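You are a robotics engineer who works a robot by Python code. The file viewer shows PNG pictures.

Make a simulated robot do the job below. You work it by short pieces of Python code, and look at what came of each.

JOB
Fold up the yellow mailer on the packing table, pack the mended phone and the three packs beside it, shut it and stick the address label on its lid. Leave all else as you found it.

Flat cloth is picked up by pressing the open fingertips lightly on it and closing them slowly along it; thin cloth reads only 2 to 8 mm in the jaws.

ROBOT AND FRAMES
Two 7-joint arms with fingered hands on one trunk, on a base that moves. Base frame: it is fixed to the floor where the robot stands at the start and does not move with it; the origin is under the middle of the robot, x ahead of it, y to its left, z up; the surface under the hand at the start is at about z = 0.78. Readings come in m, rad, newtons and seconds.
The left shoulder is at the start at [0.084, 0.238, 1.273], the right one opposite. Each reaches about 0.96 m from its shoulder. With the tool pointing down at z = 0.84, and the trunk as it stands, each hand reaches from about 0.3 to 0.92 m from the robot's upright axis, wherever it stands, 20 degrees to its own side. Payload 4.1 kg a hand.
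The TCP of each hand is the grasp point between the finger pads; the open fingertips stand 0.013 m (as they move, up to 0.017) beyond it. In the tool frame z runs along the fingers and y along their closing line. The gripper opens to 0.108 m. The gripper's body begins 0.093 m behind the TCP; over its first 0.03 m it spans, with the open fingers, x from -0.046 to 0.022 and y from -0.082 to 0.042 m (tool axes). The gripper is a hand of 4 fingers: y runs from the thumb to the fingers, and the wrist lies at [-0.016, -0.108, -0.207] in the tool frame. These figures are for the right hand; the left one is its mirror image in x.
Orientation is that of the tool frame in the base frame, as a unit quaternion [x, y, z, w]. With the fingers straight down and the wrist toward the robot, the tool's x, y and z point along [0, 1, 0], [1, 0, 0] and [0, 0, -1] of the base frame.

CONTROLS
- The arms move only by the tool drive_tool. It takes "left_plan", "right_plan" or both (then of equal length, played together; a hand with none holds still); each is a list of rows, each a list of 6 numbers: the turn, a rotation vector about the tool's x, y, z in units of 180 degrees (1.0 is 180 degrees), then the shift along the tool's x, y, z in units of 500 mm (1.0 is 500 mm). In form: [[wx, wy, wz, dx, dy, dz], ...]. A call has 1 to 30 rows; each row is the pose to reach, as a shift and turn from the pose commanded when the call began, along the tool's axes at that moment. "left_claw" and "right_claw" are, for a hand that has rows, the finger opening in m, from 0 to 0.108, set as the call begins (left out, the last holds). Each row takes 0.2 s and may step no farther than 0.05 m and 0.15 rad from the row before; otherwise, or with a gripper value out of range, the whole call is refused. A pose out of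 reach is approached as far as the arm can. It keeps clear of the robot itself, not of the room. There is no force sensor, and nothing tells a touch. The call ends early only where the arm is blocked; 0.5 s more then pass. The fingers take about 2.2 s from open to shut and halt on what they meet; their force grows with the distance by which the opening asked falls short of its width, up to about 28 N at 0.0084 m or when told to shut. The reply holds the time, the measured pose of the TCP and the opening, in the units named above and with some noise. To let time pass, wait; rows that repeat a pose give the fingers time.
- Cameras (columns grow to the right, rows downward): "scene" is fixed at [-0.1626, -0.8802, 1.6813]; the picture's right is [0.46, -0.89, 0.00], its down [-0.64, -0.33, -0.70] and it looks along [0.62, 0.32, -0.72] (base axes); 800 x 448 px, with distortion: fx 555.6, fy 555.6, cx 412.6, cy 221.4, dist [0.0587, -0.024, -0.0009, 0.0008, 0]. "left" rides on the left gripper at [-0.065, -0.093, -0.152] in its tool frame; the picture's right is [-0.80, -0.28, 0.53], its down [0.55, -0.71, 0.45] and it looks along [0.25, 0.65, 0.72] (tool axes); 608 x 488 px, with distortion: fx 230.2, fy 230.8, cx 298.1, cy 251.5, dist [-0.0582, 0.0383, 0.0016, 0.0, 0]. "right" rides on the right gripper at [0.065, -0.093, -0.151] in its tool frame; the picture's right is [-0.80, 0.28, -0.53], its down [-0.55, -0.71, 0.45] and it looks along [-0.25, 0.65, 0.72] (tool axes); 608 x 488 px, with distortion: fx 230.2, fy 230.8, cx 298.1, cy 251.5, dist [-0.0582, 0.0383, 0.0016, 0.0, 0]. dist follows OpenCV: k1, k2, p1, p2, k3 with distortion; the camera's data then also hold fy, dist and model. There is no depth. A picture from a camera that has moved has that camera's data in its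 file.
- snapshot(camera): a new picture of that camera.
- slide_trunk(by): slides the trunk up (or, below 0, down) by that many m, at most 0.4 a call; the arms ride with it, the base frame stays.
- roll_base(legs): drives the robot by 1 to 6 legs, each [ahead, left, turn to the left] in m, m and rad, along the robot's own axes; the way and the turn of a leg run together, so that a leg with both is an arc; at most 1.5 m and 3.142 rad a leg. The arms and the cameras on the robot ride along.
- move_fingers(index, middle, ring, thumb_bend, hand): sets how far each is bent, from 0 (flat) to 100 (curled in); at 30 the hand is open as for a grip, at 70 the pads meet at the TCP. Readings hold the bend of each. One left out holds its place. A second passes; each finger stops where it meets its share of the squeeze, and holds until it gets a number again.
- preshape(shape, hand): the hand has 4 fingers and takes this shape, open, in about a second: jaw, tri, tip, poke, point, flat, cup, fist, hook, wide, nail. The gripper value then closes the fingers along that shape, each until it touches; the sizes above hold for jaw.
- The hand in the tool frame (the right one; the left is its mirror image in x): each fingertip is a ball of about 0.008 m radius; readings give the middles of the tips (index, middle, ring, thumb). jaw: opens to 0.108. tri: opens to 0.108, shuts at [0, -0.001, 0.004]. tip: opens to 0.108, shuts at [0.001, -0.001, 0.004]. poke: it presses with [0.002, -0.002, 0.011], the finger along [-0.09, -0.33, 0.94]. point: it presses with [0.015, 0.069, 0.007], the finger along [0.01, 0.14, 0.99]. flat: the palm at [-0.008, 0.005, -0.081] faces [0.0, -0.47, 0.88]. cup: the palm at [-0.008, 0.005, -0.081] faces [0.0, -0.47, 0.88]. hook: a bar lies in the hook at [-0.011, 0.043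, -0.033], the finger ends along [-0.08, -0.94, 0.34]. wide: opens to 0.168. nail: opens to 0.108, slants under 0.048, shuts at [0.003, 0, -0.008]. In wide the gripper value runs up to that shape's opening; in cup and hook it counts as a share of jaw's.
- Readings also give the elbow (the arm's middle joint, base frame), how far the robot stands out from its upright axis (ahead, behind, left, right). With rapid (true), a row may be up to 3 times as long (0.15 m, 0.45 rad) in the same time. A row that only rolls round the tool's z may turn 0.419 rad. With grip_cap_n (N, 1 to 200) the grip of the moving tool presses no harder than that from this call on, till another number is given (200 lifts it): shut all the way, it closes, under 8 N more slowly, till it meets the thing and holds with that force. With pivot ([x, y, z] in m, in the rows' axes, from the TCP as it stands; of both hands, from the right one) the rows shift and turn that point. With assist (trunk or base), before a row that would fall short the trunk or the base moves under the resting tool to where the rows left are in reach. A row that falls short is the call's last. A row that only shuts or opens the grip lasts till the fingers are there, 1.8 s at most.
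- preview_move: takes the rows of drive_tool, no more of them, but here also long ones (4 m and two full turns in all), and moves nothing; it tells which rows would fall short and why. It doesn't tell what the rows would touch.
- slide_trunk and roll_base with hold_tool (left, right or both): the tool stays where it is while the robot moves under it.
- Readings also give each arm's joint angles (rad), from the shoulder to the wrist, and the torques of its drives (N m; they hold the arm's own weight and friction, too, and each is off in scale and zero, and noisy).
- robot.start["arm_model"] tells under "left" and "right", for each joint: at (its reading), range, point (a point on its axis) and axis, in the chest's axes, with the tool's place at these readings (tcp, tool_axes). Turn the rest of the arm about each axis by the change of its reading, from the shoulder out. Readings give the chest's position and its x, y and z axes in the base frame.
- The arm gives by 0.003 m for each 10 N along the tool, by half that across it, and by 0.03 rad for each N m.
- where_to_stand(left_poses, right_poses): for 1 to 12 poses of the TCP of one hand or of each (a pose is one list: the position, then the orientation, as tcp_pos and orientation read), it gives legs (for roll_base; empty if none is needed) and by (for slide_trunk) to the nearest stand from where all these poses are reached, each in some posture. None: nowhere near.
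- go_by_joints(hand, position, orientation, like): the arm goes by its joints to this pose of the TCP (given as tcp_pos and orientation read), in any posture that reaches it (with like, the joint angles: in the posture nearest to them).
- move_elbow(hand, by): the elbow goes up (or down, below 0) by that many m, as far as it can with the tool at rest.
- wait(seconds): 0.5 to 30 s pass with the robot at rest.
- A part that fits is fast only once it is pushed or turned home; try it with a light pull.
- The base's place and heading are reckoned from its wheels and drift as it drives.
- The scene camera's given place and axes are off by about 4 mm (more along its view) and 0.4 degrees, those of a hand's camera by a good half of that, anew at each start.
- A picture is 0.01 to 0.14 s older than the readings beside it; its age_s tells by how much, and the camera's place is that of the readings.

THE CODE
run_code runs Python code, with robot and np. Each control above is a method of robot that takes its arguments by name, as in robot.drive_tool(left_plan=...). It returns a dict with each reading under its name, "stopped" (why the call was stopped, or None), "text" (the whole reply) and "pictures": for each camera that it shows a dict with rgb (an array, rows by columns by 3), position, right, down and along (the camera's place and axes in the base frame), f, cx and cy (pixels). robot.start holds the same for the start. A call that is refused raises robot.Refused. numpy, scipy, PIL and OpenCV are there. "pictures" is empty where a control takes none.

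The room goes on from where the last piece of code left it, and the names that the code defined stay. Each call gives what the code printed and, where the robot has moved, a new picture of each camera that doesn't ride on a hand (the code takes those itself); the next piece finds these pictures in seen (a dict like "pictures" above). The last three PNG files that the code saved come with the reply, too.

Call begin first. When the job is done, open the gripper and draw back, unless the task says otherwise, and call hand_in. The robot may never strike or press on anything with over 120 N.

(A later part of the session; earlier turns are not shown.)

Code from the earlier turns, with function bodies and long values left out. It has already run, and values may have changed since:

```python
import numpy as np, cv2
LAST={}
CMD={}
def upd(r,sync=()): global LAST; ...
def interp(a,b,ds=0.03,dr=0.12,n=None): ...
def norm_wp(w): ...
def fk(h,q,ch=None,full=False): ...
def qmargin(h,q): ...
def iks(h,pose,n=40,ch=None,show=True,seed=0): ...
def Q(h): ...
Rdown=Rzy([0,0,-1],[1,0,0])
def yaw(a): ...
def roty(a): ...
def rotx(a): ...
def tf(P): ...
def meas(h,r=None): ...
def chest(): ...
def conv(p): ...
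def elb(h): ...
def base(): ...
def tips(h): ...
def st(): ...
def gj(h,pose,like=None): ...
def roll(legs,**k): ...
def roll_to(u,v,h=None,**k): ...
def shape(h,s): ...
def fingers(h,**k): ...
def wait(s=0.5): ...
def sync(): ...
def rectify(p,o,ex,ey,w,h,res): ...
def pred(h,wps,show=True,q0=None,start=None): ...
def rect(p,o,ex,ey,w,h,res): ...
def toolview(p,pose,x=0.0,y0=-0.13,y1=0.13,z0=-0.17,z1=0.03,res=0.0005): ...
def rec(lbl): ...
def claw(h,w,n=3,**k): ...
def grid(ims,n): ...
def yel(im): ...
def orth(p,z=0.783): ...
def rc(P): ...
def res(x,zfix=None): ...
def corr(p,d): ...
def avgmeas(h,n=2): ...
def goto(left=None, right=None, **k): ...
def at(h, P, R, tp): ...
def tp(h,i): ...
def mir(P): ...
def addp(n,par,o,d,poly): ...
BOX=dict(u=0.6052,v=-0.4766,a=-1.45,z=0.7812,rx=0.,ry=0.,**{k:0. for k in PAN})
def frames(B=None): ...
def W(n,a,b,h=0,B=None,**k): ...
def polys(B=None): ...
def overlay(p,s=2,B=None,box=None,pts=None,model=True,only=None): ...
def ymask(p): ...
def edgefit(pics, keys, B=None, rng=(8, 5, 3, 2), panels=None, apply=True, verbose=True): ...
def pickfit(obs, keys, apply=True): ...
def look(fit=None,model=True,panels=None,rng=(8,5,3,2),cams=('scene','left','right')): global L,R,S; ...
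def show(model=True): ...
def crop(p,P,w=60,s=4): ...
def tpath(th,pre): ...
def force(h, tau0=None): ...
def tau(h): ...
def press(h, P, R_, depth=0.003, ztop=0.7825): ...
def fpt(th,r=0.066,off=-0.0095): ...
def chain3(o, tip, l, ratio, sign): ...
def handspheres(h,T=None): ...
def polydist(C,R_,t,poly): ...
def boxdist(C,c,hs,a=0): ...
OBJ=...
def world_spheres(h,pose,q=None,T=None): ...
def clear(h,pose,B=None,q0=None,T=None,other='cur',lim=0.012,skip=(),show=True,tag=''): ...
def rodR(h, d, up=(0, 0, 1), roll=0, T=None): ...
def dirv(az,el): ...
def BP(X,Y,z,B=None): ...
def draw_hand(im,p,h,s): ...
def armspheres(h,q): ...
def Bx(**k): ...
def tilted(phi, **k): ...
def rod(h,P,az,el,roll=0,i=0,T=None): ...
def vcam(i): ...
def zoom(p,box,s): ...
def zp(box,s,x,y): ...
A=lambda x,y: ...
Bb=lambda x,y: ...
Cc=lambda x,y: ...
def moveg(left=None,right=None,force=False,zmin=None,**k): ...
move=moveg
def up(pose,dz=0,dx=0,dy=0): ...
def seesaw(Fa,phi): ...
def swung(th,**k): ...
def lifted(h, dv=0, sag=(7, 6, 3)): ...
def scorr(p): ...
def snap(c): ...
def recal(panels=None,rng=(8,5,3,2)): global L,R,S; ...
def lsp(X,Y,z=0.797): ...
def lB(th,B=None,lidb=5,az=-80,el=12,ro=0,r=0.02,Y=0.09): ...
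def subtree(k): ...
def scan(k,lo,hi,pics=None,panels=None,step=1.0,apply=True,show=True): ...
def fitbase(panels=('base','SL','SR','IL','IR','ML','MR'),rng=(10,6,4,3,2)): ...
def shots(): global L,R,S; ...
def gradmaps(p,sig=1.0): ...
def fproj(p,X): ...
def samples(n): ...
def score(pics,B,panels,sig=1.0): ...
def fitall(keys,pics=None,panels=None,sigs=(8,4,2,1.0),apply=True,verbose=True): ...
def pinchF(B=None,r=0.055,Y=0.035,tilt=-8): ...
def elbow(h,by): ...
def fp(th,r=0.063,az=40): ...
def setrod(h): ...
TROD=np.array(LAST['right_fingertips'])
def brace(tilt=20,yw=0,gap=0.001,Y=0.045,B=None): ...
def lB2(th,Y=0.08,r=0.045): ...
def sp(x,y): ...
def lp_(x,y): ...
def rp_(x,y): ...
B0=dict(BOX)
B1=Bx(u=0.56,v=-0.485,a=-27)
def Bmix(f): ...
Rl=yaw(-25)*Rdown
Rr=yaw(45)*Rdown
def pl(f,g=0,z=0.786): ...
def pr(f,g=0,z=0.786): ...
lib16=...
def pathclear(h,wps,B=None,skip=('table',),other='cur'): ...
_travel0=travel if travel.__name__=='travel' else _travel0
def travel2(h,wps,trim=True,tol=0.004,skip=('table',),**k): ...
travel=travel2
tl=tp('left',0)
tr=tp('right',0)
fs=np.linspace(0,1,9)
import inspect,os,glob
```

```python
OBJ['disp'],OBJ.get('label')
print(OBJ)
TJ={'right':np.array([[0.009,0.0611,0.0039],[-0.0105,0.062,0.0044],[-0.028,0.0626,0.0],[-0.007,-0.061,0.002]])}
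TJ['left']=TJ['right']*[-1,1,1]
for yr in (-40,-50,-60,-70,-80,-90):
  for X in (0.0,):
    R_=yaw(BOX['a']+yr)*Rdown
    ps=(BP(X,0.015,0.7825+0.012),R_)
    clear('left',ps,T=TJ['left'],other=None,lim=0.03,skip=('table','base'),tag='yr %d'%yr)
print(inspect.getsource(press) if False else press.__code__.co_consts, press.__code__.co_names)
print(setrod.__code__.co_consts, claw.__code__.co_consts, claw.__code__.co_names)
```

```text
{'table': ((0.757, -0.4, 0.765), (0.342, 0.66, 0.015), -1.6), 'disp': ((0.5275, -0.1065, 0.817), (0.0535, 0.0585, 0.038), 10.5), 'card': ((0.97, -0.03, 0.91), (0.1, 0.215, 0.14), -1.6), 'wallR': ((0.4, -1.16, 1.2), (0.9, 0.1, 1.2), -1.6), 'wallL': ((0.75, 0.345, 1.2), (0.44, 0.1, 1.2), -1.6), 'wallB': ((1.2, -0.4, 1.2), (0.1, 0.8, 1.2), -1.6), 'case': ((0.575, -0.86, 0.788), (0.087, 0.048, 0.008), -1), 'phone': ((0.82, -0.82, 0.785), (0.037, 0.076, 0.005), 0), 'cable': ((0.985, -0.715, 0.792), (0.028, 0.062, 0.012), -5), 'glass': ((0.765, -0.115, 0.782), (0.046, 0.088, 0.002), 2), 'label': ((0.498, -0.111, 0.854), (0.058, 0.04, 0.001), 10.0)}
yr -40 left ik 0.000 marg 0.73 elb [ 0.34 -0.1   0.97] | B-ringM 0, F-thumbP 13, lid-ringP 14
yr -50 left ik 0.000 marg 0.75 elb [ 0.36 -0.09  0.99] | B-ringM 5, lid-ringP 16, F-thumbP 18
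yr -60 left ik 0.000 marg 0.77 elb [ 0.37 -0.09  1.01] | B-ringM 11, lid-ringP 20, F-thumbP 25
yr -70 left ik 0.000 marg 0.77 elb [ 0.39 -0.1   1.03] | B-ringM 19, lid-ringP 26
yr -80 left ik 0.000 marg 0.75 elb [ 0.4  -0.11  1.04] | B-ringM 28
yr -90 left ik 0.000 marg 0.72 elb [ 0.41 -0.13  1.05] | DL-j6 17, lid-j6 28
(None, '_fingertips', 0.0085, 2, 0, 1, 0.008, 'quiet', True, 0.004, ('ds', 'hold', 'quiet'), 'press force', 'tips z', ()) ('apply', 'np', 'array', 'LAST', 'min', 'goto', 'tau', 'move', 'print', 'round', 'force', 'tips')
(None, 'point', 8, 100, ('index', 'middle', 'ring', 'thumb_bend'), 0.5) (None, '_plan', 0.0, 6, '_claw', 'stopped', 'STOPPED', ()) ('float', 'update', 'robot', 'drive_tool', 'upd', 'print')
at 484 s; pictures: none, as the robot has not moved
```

```python
RL=yaw(BOX['a']-72)*Rdown
PL=(BP(-0.003,0.015,0.7825+0.012),RL)
qL,_=clear('left',PL,T=TJ['left'],other=None,lim=0.03,skip=('table','base'))
oth=(PL,qL,TJ['left'])
a=BOX['a']
print('F push-out')
for az,el in ((40,55),(60,55),(75,50),(90,50)):
  for th in (100,77):
    B=Bx(F=th); P=W('F',0.06,0.098,0.0095,B=B)
    clear('right',rod('right',P,a+az,el,T=TROD),B,T=TROD,other=oth,lim=0.015,tag='az%d el%d F%d'%(az,el,th))
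print('FR')
for az,el in ((50,45),(65,45),(75,45)):
  for th in (0,45,90,128):
    B=Bx(F=87,FR=th); P=W('FR',0.05,-0.035,-0.0095,B=B)
    clear('right',rod('right',P,a+az,el,T=TROD),B,T=TROD,other=oth,lim=0.015,tag='az%d el%d FR%d'%(az,el,th))
print('BR')
for az,el in ((95,30),(105,30),(105,40)):
  for th in (0,45,90,128):
    B=Bx(F=87,FR=90,BR=th); P=W('BR',0.05,0.033,-0.0095,B=B)
    clear('right',rod('right',P,a+az,el,T=TROD),B,T=TROD,other=oth,lim=0.015,tag='az%d el%d BR%d'%(az,el,th))
print(W('FR',0.05,-0.035,-0.0095),W('BR',0.05,0.033,-0.0095))
```

```text
left ik 0.000 marg 0.77 elb [ 0.39 -0.1   1.03] | B-ringM 23, lid-ringP 30
F push-out
az40 el55 F100 right ik 0.000 marg 0.10 elb [-0.01 -0.58  0.89] | F-indexM -7, FR-indexM 3
az40 el55 F77 right ik 0.000 marg 0.03 elb [-0.02 -0.49  0.92] | F-indexM -1, FR-indexM 6
az60 el55 F100 right ik 0.000 marg 0.08 elb [ 0.03 -0.74  0.89] | F-indexM -6, FR-indexM 1
az60 el55 F77 right ik 0.000 marg 0.05 elb [ 0.01 -0.63  0.89] | F-indexM 0, FR-indexM 6
az75 el50 F100 right ik 0.000 marg 0.14 elb [ 0.03 -0.77  0.9 ] | F-indexM -6, FR-indexM -1
az75 el50 F77 right ik 0.000 marg 0.09 elb [ 0.01 -0.76  0.9 ] | F-indexD 0, FR-thumbD 2
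az90 el50 F100 right ik 0.000 marg 0.24 elb [ 0.08 -0.81  0.91] | F-indexM -3, FR-thumbD -1
az90 el50 F77 right ik 0.000 marg 0.18 elb [ 0.06 -0.8   0.91] | F-indexD 0, FR-thumbD 5
FR
az50 el45 FR0 right ik 0.000 marg 0.06 elb [-0.12 -0.67  0.93] | FR-indexD 1
az50 el45 FR45 right ik 0.000 marg 0.11 elb [-0.08 -0.68  0.91] | FR-indexD 1
az50 el45 FR90 right ik 0.000 marg 0.16 elb [-0.04 -0.68  0.9 ] | FR-indexD 1
az50 el45 FR128 right ik 0.000 marg 0.19 elb [-0.03 -0.66  0.89] | FR-indexD 1, F-indexP 12
az65 el45 FR0 right ik 0.000 marg 0.09 elb [-0.09 -0.72  0.92] | FR-indexD 0
az65 el45 FR45 right ik 0.000 marg 0.15 elb [-0.05 -0.74  0.91] | FR-indexD 0
az65 el45 FR90 right ik 0.000 marg 0.20 elb [-0.01 -0.74  0.9 ] | FR-indexD 0
az65 el45 FR128 right ik 0.000 marg 0.21 elb [ 0.   -0.72  0.89] | FR-indexD 1
az75 el45 FR0 right ik 0.000 marg 0.13 elb [-0.06 -0.76  0.92] | FR-indexD 0
az75 el45 FR45 right ik 0.000 marg 0.20 elb [-0.02 -0.78  0.91] | FR-indexD 0
az75 el45 FR90 right ik 0.000 marg 0.25 elb [ 0.02 -0.77  0.91] | FR-indexD 0
az75 el45 FR128 right ik 0.000 marg 0.26 elb [ 0.03 -0.76  0.9 ] | FR-indexD 1
BR
az95 el30 BR0 right ik 0.000 marg 0.62 elb [ 0.15 -0.84  0.94] | BR-indexM -1, table-thumbM 10, case-ringM 15
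az95 el30 BR45 right ik 0.000 marg 0.64 elb [ 0.12 -0.84  0.93] | BR-indexD 0, IR-thumbM 13
az95 el30 BR90 right ik 0.000 marg 0.67 elb [ 0.11 -0.82  0.92] | BR-indexD 1
az95 el30 BR128 right ik 0.000 marg 0.70 elb [ 0.13 -0.81  0.92] | BR-indexD 1, SR-thumbM 15
az105 el30 BR0 right ik 0.000 marg 0.49 elb [ 0.2  -0.85  0.96] | BR-indexD 0, table-thumbM 10, case-thumbP 11
az105 el30 BR45 right ik 0.000 marg 0.52 elb [ 0.17 -0.85  0.95] | BR-indexD 0, IR-thumbM 13
az105 el30 BR90 right ik 0.000 marg 0.56 elb [ 0.16 -0.83  0.94] | BR-indexD 1
az105 el30 BR128 right ik 0.000 marg 0.59 elb [ 0.18 -0.82  0.94] | BR-indexD 1, DR-middleP 12, SR-thumbM 15
az105 el40 BR0 right ik 0.000 marg 0.50 elb [ 0.2  -0.86  0.97] | BR-indexM 0
az105 el40 BR45 right ik 0.000 marg 0.51 elb [ 0.17 -0.86  0.96] | BR-indexD 0
az105 el40 BR90 right ik 0.000 marg 0.53 elb [ 0.16 -0.84  0.95] | BR-indexD 1
az105 el40 BR128 right ik 0.000 marg 0.55 elb [ 0.18 -0.83  0.94] | DR-palm 0, BR-indexD 1
[ 0.4183 -0.5997  0.8173] [ 0.565  -0.6759  0.8128]
at 484 s; pictures: none, as the robot has not moved
```

```python
def jawT(h,w):
    T=TJ[h].copy(); f=(0.108-w)/0.108
    Sh=np.array([[0.009,0.008,0.004],[-0.01,0.008,0.004],[-0.028,0.008,0],[0.001,-0.009,0.003]])*([1,1,1] if h=='right' else [-1,1,1])
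    return T*(1-f)+Sh*f
def wallpose(h,Sang,phi,r,tau_,w,X=0.0,B=None,hh=-0.0095):
    s='R' if h=='right' else 'L'; sg=1 if h=='right' else -1
    B=dict(B or BOX); B.update({'S'+s:Sang,'M'+s:min(phi/2,90),'I'+s:phi-min(phi/2,90)})
    Pf=W('I'+s,r,X*sg,hh,B=B); R_=yaw(B['a']+90*sg)*roty(-tau_)*Rdown
    T=jawT(h,w); return at(h,Pf,R_,T[1]),B,T
B1=Bx(F=87,FR=90,BR=90)
PL2=(BP(-0.003,0.085,0.7945),yaw(a-80)*Rdown); qL2,_=clear('left',PL2,B1,T=TJ['left'],other=None,lim=0.03,skip=('table','base'))
q=None
for Sang,phi,r,ta,w in ((55,0,0.05,35,0.068),(90,0,0.05,35,0.068),(90,45,0.055,35,0.068),(90,70,0.055,35,0.068),(90,90,0.055,25,0.062),(90,120,0.055,15,0.056),(90,150,0.055,8,0.035),(90,180,0.055,0,0.008)):
    ps,B,T=wallpose('right',Sang,phi,r,ta,w,B=B1)
    q,o=clear('right',ps,B,T=T,q0=q,other=(PL2,qL2,TJ['left']),lim=0.012,tag='S%d phi%d'%(Sang,phi))
    print('     z',np.round(ps[1].as_matrix()[:,2],2),'thumb',np.round(yaw(-a).apply(ps[0]+ps[1].apply(T[3])-BP(0,0,0.7812)),3))
```

```text
left ik 0.000 marg 0.82 elb [ 0.4  -0.08  1.05] | SL-thumbD 2
S55 phi0 right ik 0.000 marg 0.43 elb [ 0.03 -0.82  0.92] | IR-ringM -9
     z [ 0.26  0.51 -0.82] thumb [-0.006 -0.273  0.059]
S90 phi0 right ik 0.000 marg 0.33 elb [ 0.07 -0.8   0.91] | IR-middleD 1
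     z [ 0.26  0.51 -0.82] thumb [-0.006 -0.197  0.089]
S90 phi45 right ik 0.000 marg 0.35 elb [ 0.09 -0.78  0.9 ] | IR-middleD 0
     z [ 0.26  0.51 -0.82] thumb [-0.006 -0.153  0.084]
S90 phi70 right ik 0.000 marg 0.40 elb [ 0.09 -0.76  0.9 ] | IR-middleD 1, SR-thumbD 9, FR-thumbD 11
     z [ 0.26  0.51 -0.82] thumb [-0.006 -0.136  0.066]
S90 phi90 right ik 0.000 marg 0.37 elb [ 0.11 -0.77  0.9 ] | IR-middleD 1, SR-thumbD 3, FR-thumbD 5, MR-thumbD 11
     z [ 0.19  0.38 -0.91] thumb [-0.007 -0.13   0.062]
S90 phi120 right ik 0.000 marg 0.39 elb [ 0.13 -0.77  0.9 ] | IR-indexD 0, SR-thumbD 3, FR-thumbD 5
     z [ 0.12  0.23 -0.97] thumb [-0.007 -0.13   0.046]
S90 phi150 right ik 0.000 marg 0.42 elb [ 0.14 -0.77  0.91] | SR-thumbD 0, IR-indexD 0, FR-thumbD 2, BR-thumbD 11
     z [ 0.06  0.12 -0.99] thumb [-0.009 -0.127  0.032]
S90 phi180 right ik 0.000 marg 0.43 elb [ 0.15 -0.78  0.91] | SR-thumbD -0, IR-indexD 0, FR-thumbD 2, BR-ringD 5, MR-middleP 12
     z [ 0.  0. -1.] thumb [-0.01  -0.127  0.025]
at 484 s; pictures: none, as the robot has not moved
```

```python
shape('left','jaw'); claw('left',0.108)
print(LAST['left_fingertips'])
travel('left',[(BP(-0.02,0.13,0.93),yaw(a-50)*Rdown),(BP(-0.003,0.015,0.90),RL)])
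shots(); fitall(['B','lid','DL','F'],sigs=(2,1.0)); st(); show()
```

```text
[[-0.0082, 0.0581, 0.0047], [0.0099, 0.0621, 0.0042], [0.0267, 0.0618, 0.0006], [0.0072, -0.0613, 0.0023]]
{'B': 82.8, 'lid': -0.1, 'DL': 12.4, 'F': 100.7} score 1.48
left [ 0.5678 -0.4721  0.9009] z [-0. -0. -1.] y [-0.17 -0.99  0.  ] open 0.104 q [ 0.82  0.37 -0.82  1.75  1.24 -1.35 -0.53] elb [ 0.4  -0.1   1.04]
right [ 0.492  -0.7638  0.9002] z [-0.  0. -1.] y [ 0.71  0.71 -0.  ] open 0.0 q [ 0.05  0.58  0.12  2.22  1.01 -1.61 -0.37] elb [ 0.12 -0.86  0.95]
base [ 0.011 -0.41  -0.637] chestz 1.2627 t 493.0
at 493 s; pictures: scene, s.png, lr.png
```

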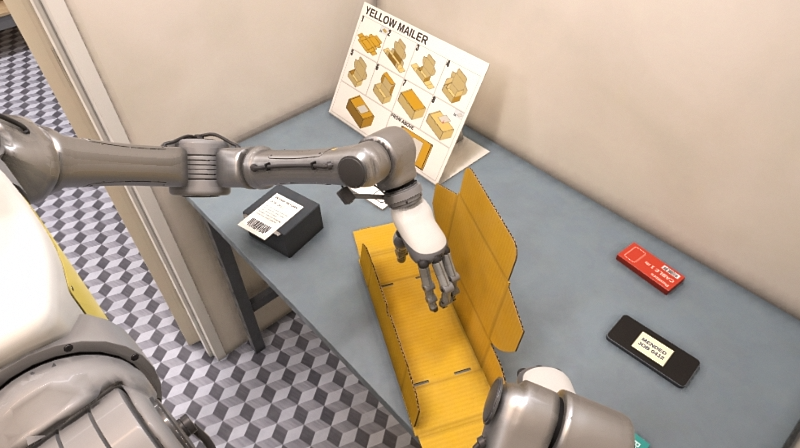

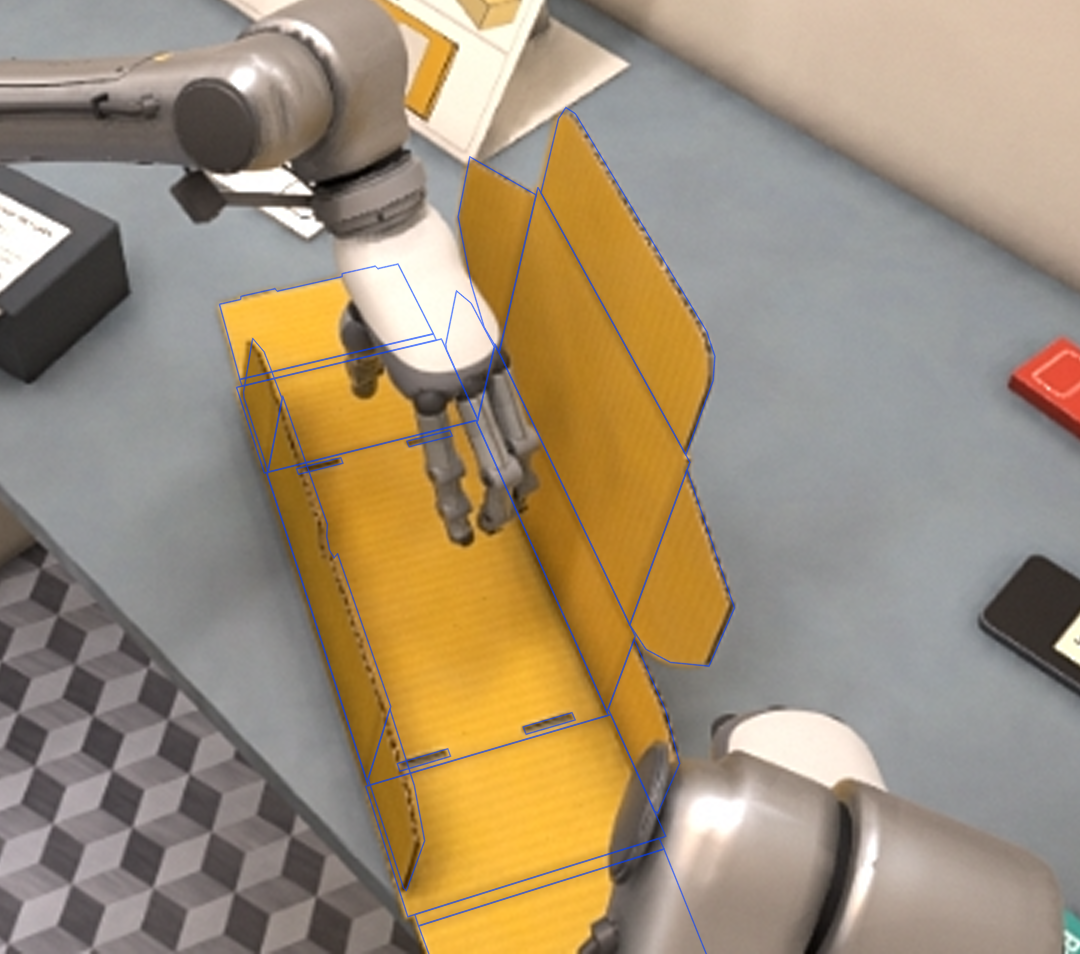

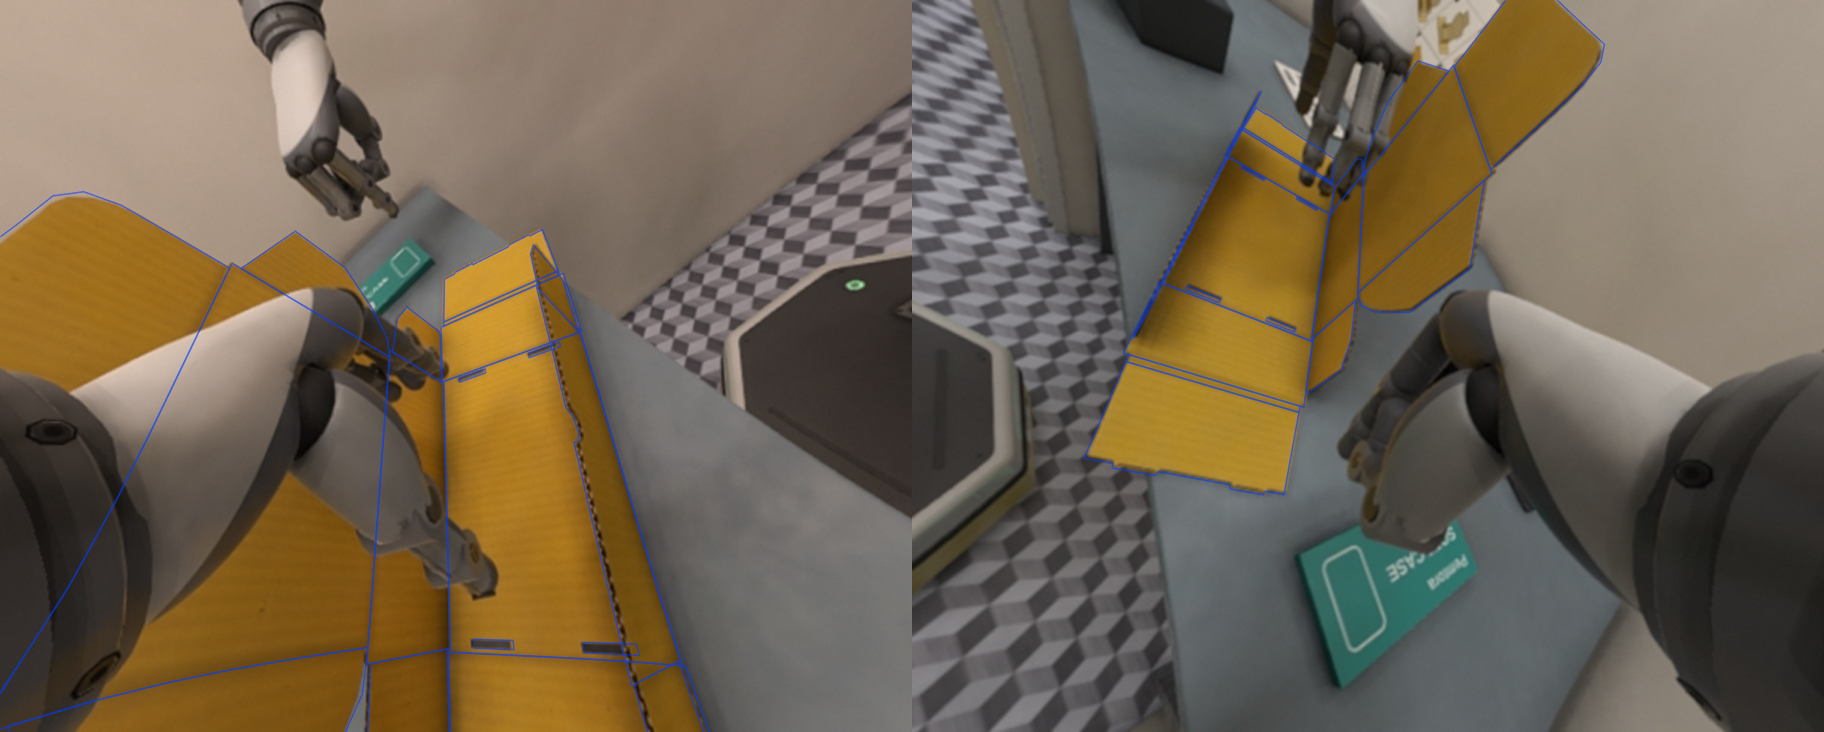

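```python
open('lib17.py','w').write('''
def hold(h,X,Y,yr,depth=0.006):
    T=np.array(LAST[h+'_fingertips']); t=np.degrees((T[:2,2].mean()-T[3,2])/(T[1,1]-T[3,1]))
    R_=yaw(BOX['a']+yr)*roty(-t)*Rdown; P=BP(X,Y,0); P[2]=0.7825+0.0085-R_.apply(T)[:,2].min()
    goto(**{h:(P+[0,0,0.008],R_)},quiet=True); t0=tau(h)
    move(**{h:(P-[0,0,depth],R_)},ds=0.004,hold=2,quiet=True,zmin=0.778)
    print('hold force',np.round(force(h,t0),1),'tips z',np.round(tips(h)[:,2],4))
def toB(P,B=None):
    B=B or BOX; return yaw(-B['a']).apply(np.array(P)-[B['u'],B['v'],B['z']])
def jawT(h,w):
    T=TJ[h].copy(); f=(0.108-w)/0.108
    Sh=np.array([[0.009,0.008,0.004],[-0.01,0.008,0.004],[-0.028,0.008,0],[0.001,-0.009,0.003]])*([1,1,1] if h=='right' else [-1,1,1])
    return T*(1-f)+Sh*f
'''); exec(open('lib17.py').read())
hold('left',-0.003,0.015,-72,0.006)
def pF(th,hh=0.0095,r=0.064,Y=0.098,yr=55): return at('right',W('F',r,Y,hh,F=th),yaw(a+yr)*Rdown,tp('right',0))
for th in (100.6,90,77): clear('right',pF(th),Bx(F=th),lim=0.02)
print(pathclear('right',[up(pF(100.6,0.022),0.05),pF(100.6,0.022)]))
```

```text
hold force [-0.7  0.5  7.2] tips z [0.7897 0.7907 0.7943 0.7887]
 right ik 0.000 marg 0.23 elb [ 0.1  -0.7   0.88] | F-indexM -1, FR-indexD 11
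 right ik 0.000 marg 0.21 elb [ 0.09 -0.7   0.88] | F-indexD 0, FR-indexD 11
 right ik 0.000 marg 0.18 elb [ 0.08 -0.7   0.88] | F-indexD 0, FR-indexD 11
(np.float64(0.008170648442585277), 'F', 'thumbM', array([ 0.482, -0.558,  0.843]))
at 497 s; pictures: scene
```

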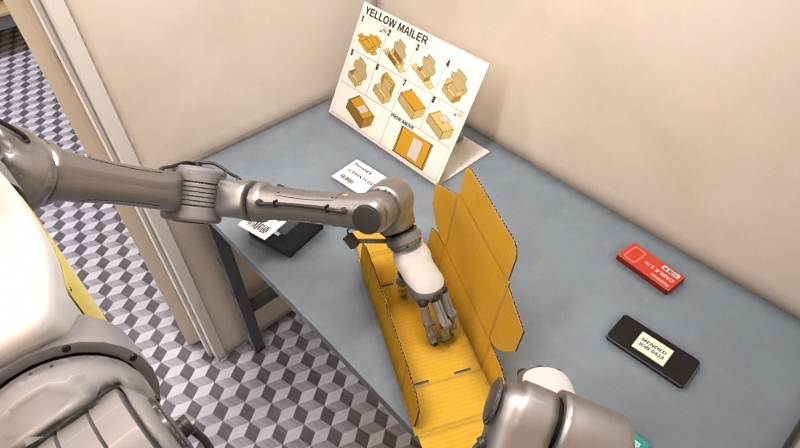

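```python
travel('right',[up(pF(100.6,0.020),0.05),pF(100.6,0.020)])
move(right=[pF(t) for t in (100,95,90,85,80)],ds=0.008,hold=2)
shots(); b=scan('F',60,110,panels=['F','FR','FL'],apply=False)
move(right=[pF(t) for t in (90,104)],ds=0.008,hold=4)
shots(); fitall(['u','v','a'],panels=['base','SL','SR','IL','IR','B','lid','T','DR'],sigs=(2,1.0)); scan('F',60,110,panels=['F','FR','FL']); show()
```

```text
right err mm [ 0.8 -0.5 -2.4] rot [0.003 0.001 0.004] open 0.0
F 82.0 score 1.99 median 0.86
right err mm [ 0.7 -0.3 -2.4] rot [ 0.002 -0.001  0.005] open 0.0
{'u': 0.5632, 'v': -0.4881, 'a': -27.5} score 1.14
F 89.25 score 1.64 median 0.83
at 511 s; pictures: scene, s.png, lr.png
```

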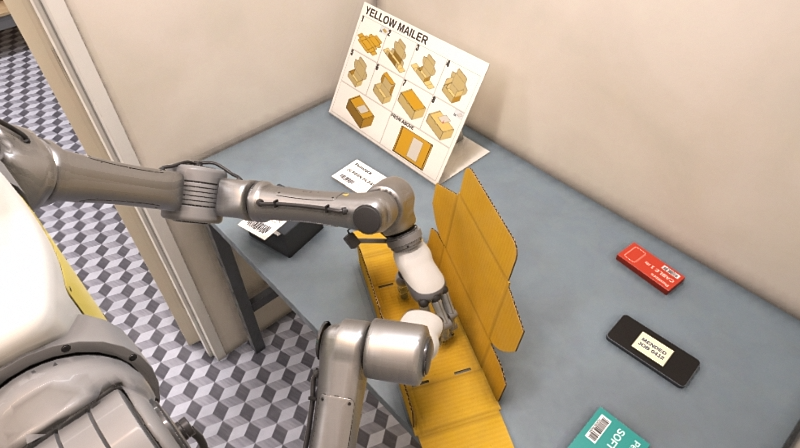

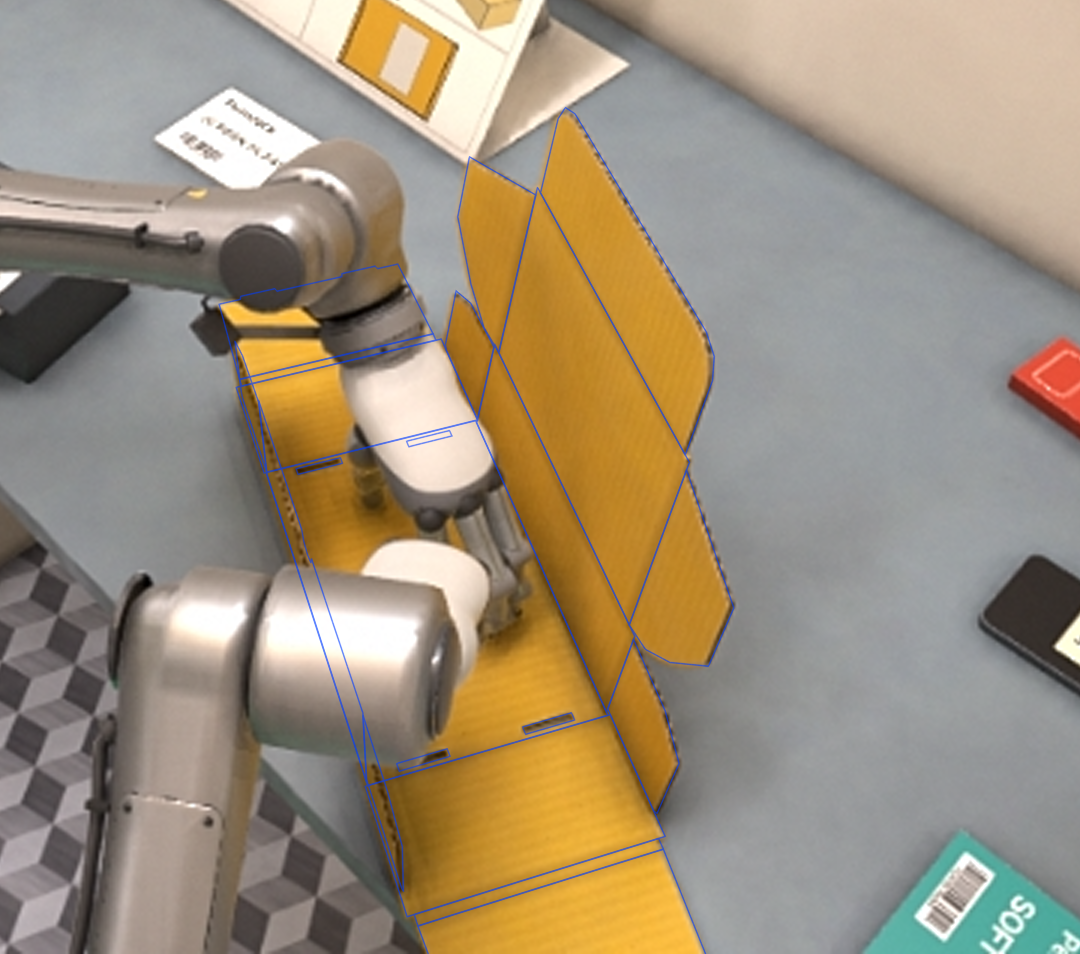

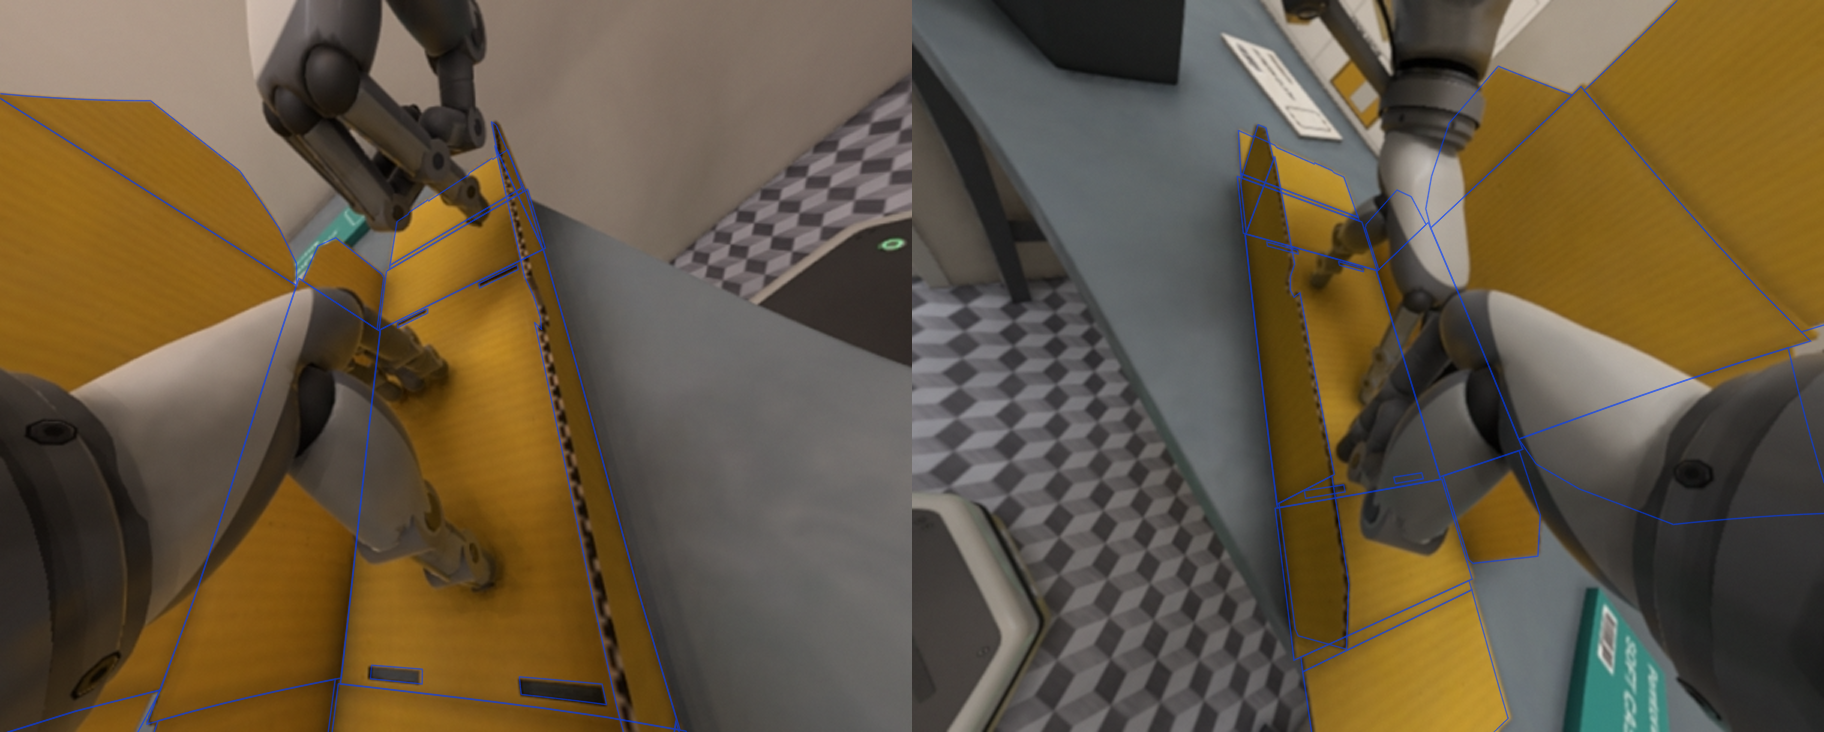

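```python
travel('right',[up(CMD['right'],0.07),(BP(-0.06,-0.30,0.93),yaw(45)*Rdown)],trim=False,tol=0.002)
setrod('right'); print(LAST['right_fingertips'])
def pFR(th,hh=-0.0095,r=0.05,z=0.035,az=75,el=45): return rod('right',W('FR',r,-z,hh,FR=th),a+az,el)
print(pathclear('right',[up(pFR(0,-0.03),0.06),pFR(0,-0.03),pFR(0,-0.014)]))
travel('right',[up(pFR(0,-0.03),0.06),pFR(0,-0.03),pFR(0,-0.014)])
shots(); st(); show()
```

```text
right pred q [ 0.03  0.09  0.16  2.51  0.62 -2.01 -0.41] ikerr 0.0180 marg 0.00 elbV -0.68 elbZmin 0.88
Traceback (most recent call last):
  File "code89", line 1, in <module>
    travel('right',[up(CMD['right'],0.07),(BP(-0.06,-0.30,0.93),yaw(45)*Rdown)],trim=False,tol=0.002)
    ~~~~~~^^^^^^^^^^^^^^^^^^^^^^^^^^^^^^^^^^^^^^^^^^^^^^^^^^^^^^^^^^^^^^^^^^^^^^^^^^^^^^^^^^^^^^^^^^^
RuntimeError: guard: right
at 516 s; pictures: scene
```

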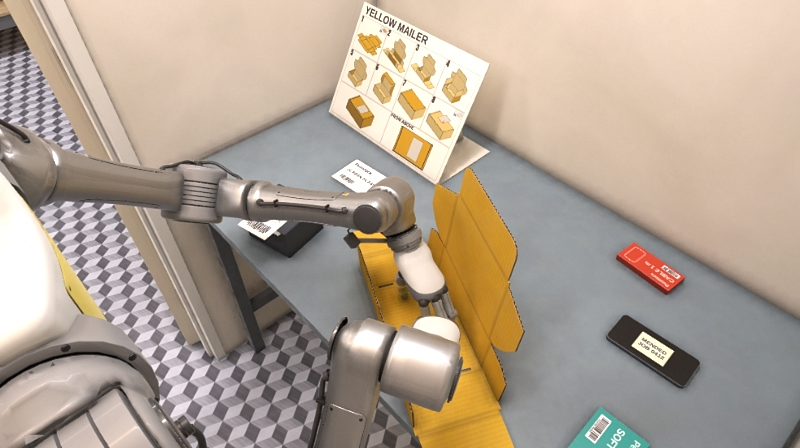

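```python
st()
move(left=up(CMD['left'],0.025),quiet=True)
r=robot.slide_trunk(by=0.09,hold_tool='both'); upd(r,('left','right')); print(r['stopped']); st()
hold('left',-0.003,0.015,-72,0.007)
pred('right',[(BP(-0.04,-0.28,0.92),yaw(45)*Rdown)])
```

```text
left [ 0.5703 -0.4747  0.7953] z [-0.   -0.02 -1.  ] y [-0.17 -0.99  0.02] open 0.1011 q [ 0.73  0.31 -0.89  1.54  1.19 -1.2  -0.72] elb [ 0.37 -0.11  1.  ]
right [ 0.4393 -0.6114  0.918 ] z [ 0. -0. -1.] y [ 0.83  0.55 -0.  ] open 0.0 q [ 0.03  0.14 -0.16  2.52  0.39 -1.87 -0.15] elb [ 0.12 -0.69  0.88]
base [ 0.011 -0.41  -0.637] chestz 1.2621 t 515.4
None
left [ 0.5686 -0.4735  0.8147] z [-0.01 -0.02 -1.  ] y [-0.16 -0.99  0.02] open 0.1068 q [ 0.69  0.26 -0.92  1.38  1.18 -1.1  -0.86] elb [ 0.36 -0.13  1.08]
right [ 0.4417 -0.6122  0.9171] z [-0. -0. -1.] y [ 0.83  0.55 -0.  ] open 0.0 q [-0.13  0.12 -0.2   2.34  0.32 -1.59 -0.29] elb [ 0.06 -0.68  0.97]
base [ 0.011 -0.41  -0.637] chestz 1.3502 t 520.2
hold force [-2.6  2.8 17.2] tips z [0.7917 0.7914 0.7952 0.7892]
right pred q [-0.21  0.35  0.09  2.36  0.81 -1.59 -0.53] ikerr 0.0000 marg 0.15 elbV -0.78 elbZmin 0.97
at 524 s; pictures: scene
```

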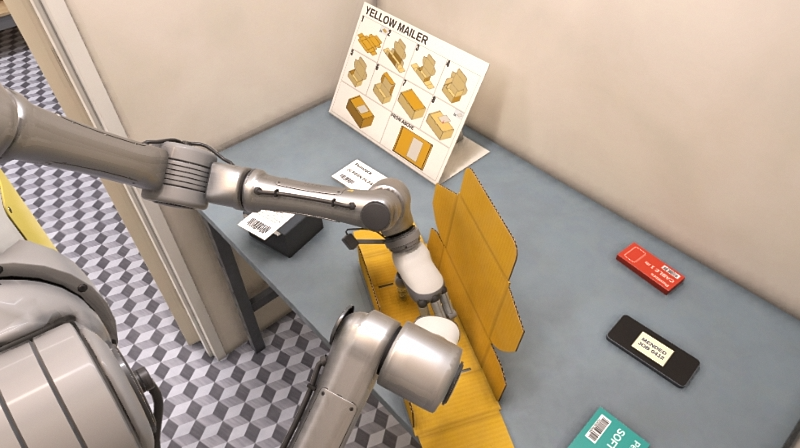

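```python
travel('right',[(BP(-0.03,-0.29,0.92),yaw(45)*Rdown)],trim=False,tol=0.002)
setrod('right'); print(LAST['right_fingertips'])
def pFR(th,hh=-0.0095,r=0.05,z=0.035,az=75,el=45): return rod('right',W('FR',r,-z,hh,FR=th),a+az,el)
wp=[up(pFR(0,-0.028),0.06),pFR(0,-0.028),pFR(0,-0.014)]
print(pathclear('right',wp)); pred('right',wp)
travel('right',wp,tol=0.002)
shots(); st(); show()
```

```text
[[0.0094, 0.0792, -0.005], [-0.0107, -0.0078, -0.0623], [-0.0272, -0.0097, -0.0674], [0.0119, 0.0376, -0.0372]]
(np.float64(0.005000000000000007), 'FR', 'indexD', array([ 0.365, -0.655,  0.788]))
right pred q [-0.43  0.24 -0.    2.07  1.03 -1.06 -1.04] ikerr 0.0000 marg 0.18 elbV -0.80 elbZmin 1.00
left [ 0.5679 -0.4743  0.7932] z [ 0.   -0.04 -1.  ] y [-0.17 -0.99  0.03] open 0.1018 q [ 0.68  0.23 -0.93  1.3   1.2  -1.06 -0.93] elb [ 0.35 -0.14  1.07]
right [ 0.3667 -0.6551  0.788 ] z [ 0.19  0.22 -0.96] y [0.64 0.71 0.3 ] open 0.0454 q [-0.44  0.24  0.    2.09  1.02 -1.07 -1.03] elb [-0.07 -0.73  1.  ]
base [ 0.011 -0.41  -0.637] chestz 1.3524 t 537.0
at 538 s; pictures: scene, s.png, lr.png
```

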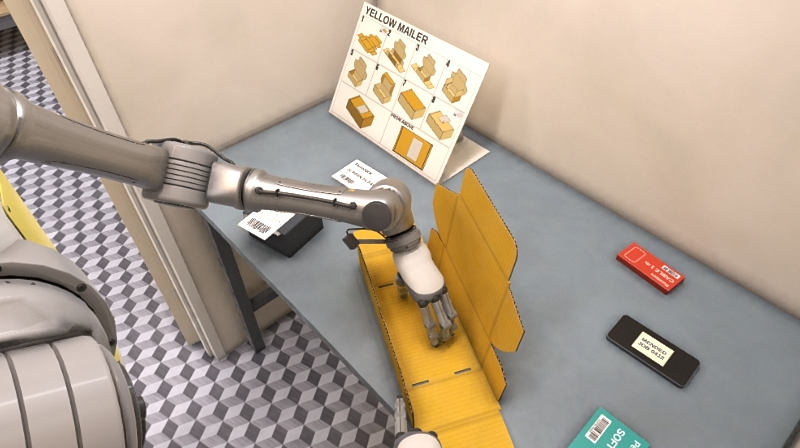

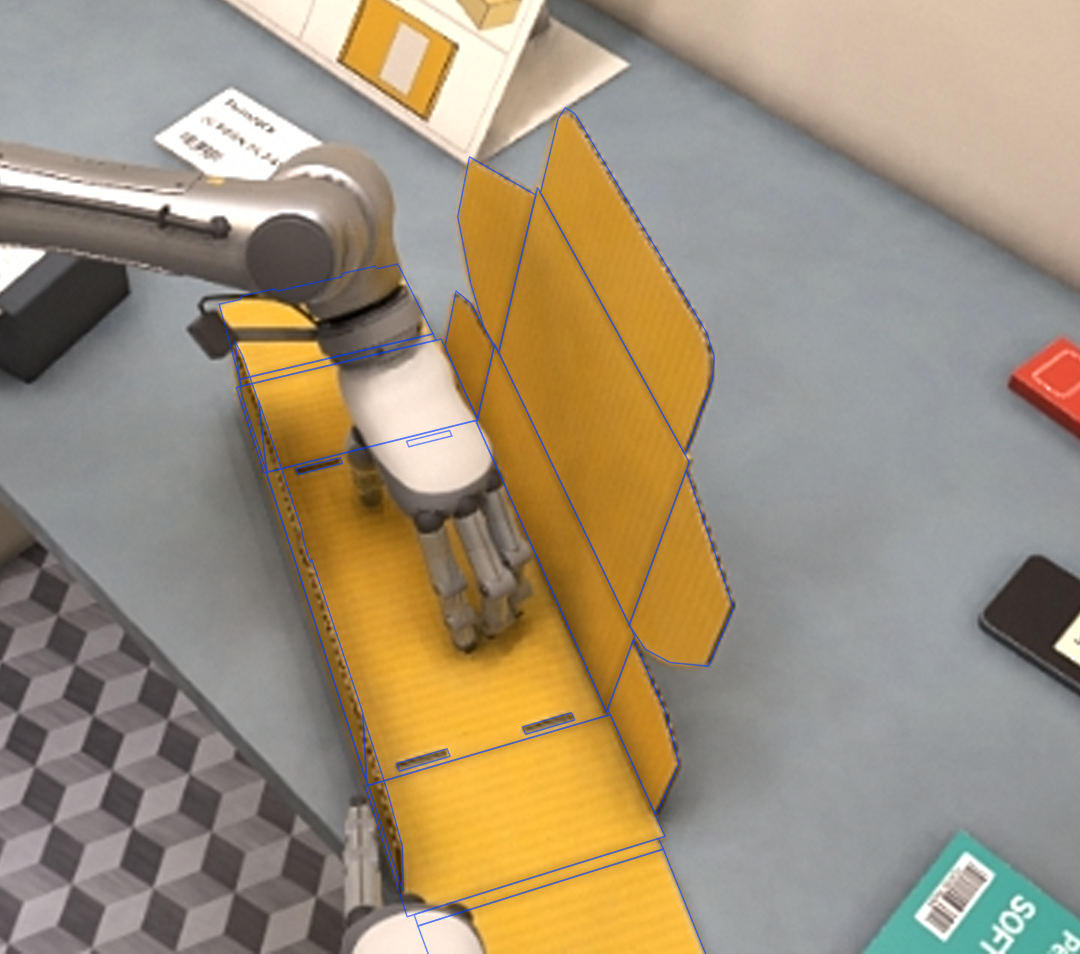

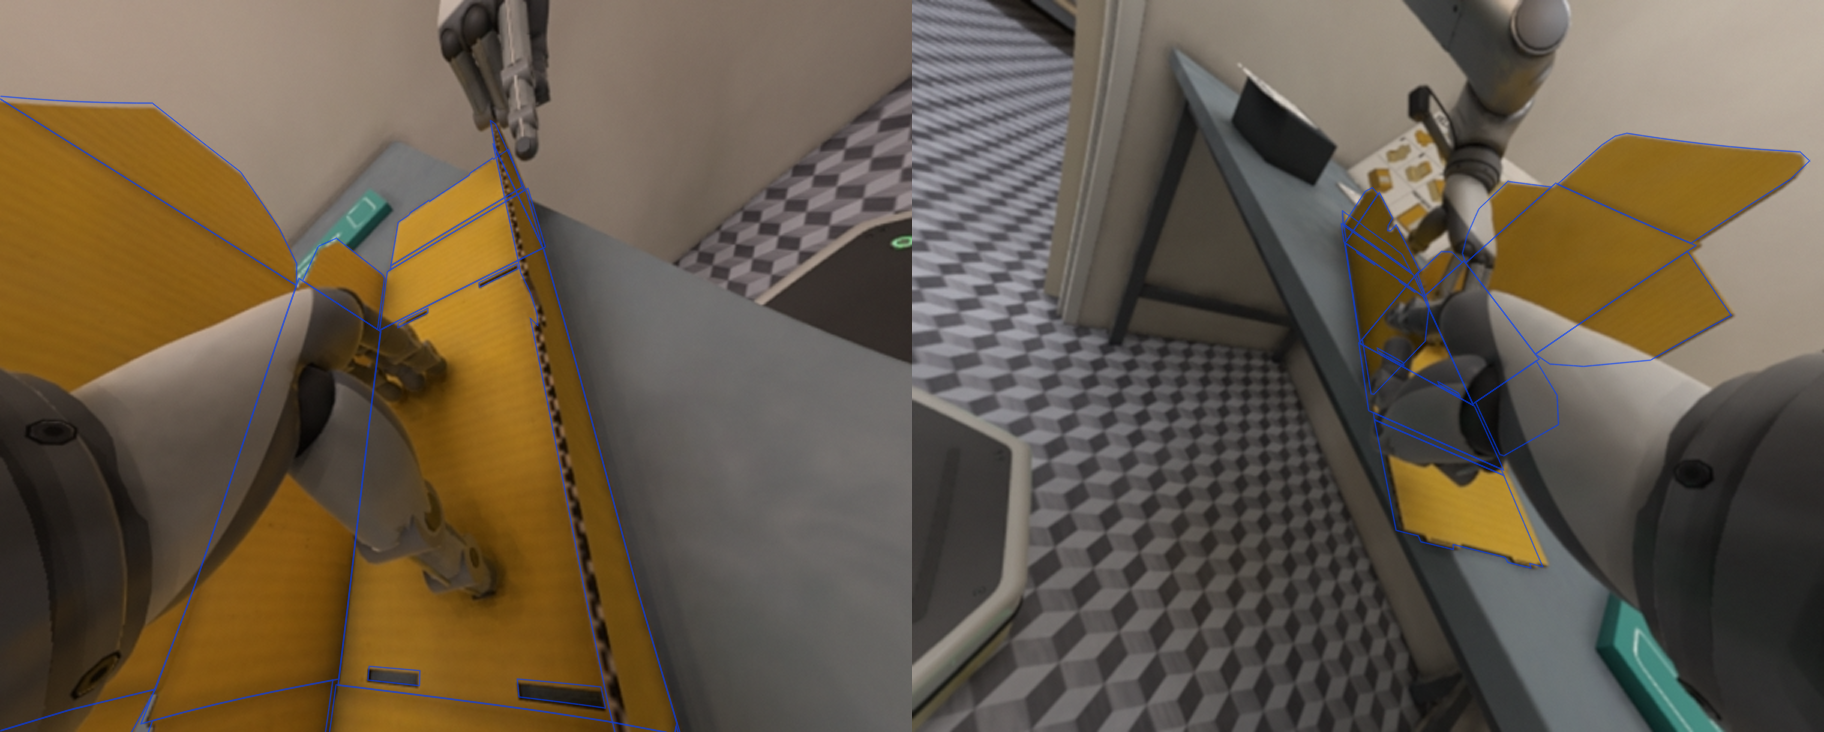

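```python
print(LAST['right_fingertips'],LAST['right_bend'],toB(tips('right')[0]))
TR=np.array(LAST['right_fingertips'])
def pFR(th,hh=-0.0095,r=0.05,z=0.026,az=75,el=45): return rod('right',W('FR',r,-z,hh,FR=th),a+az,el,T=TR)
goto(right=pFR(0,-0.013),quiet=True); print(toB(tips('right')[0]))
move(right=[pFR(t) for t in range(0,61,10)],ds=0.009,hold=1)
BOX['FR']=60; shots(); scan('F',75,110,panels=['F','FL']); scan('FR',20,90); fitall(['u','v','a'],panels=['base','SL','SR','IL','IR','B','lid','T','DR'],sigs=(2,1.0)); show()
```

```text
[[0.0101, 0.0943, -0.0156], [-0.0107, -0.0078, -0.0623], [-0.0272, -0.0097, -0.0674], [0.0126, 0.0391, -0.0399]] [7.0, 100.0, 100.0, 100.0] [-0.0853 -0.1537  0.0497]
[-0.0895 -0.1641  0.028 ]
right err mm [0.4 0.6 1.3] rot [ 0.004 -0.013  0.018] open 0.0452
F 91.0 score 0.65 median 0.58
FR 32.25 score 0.86 median 0.62
{'u': 0.5744, 'v': -0.4876, 'a': -23.5} score 0.92
at 546 s; pictures: scene, s.png, lr.png
```

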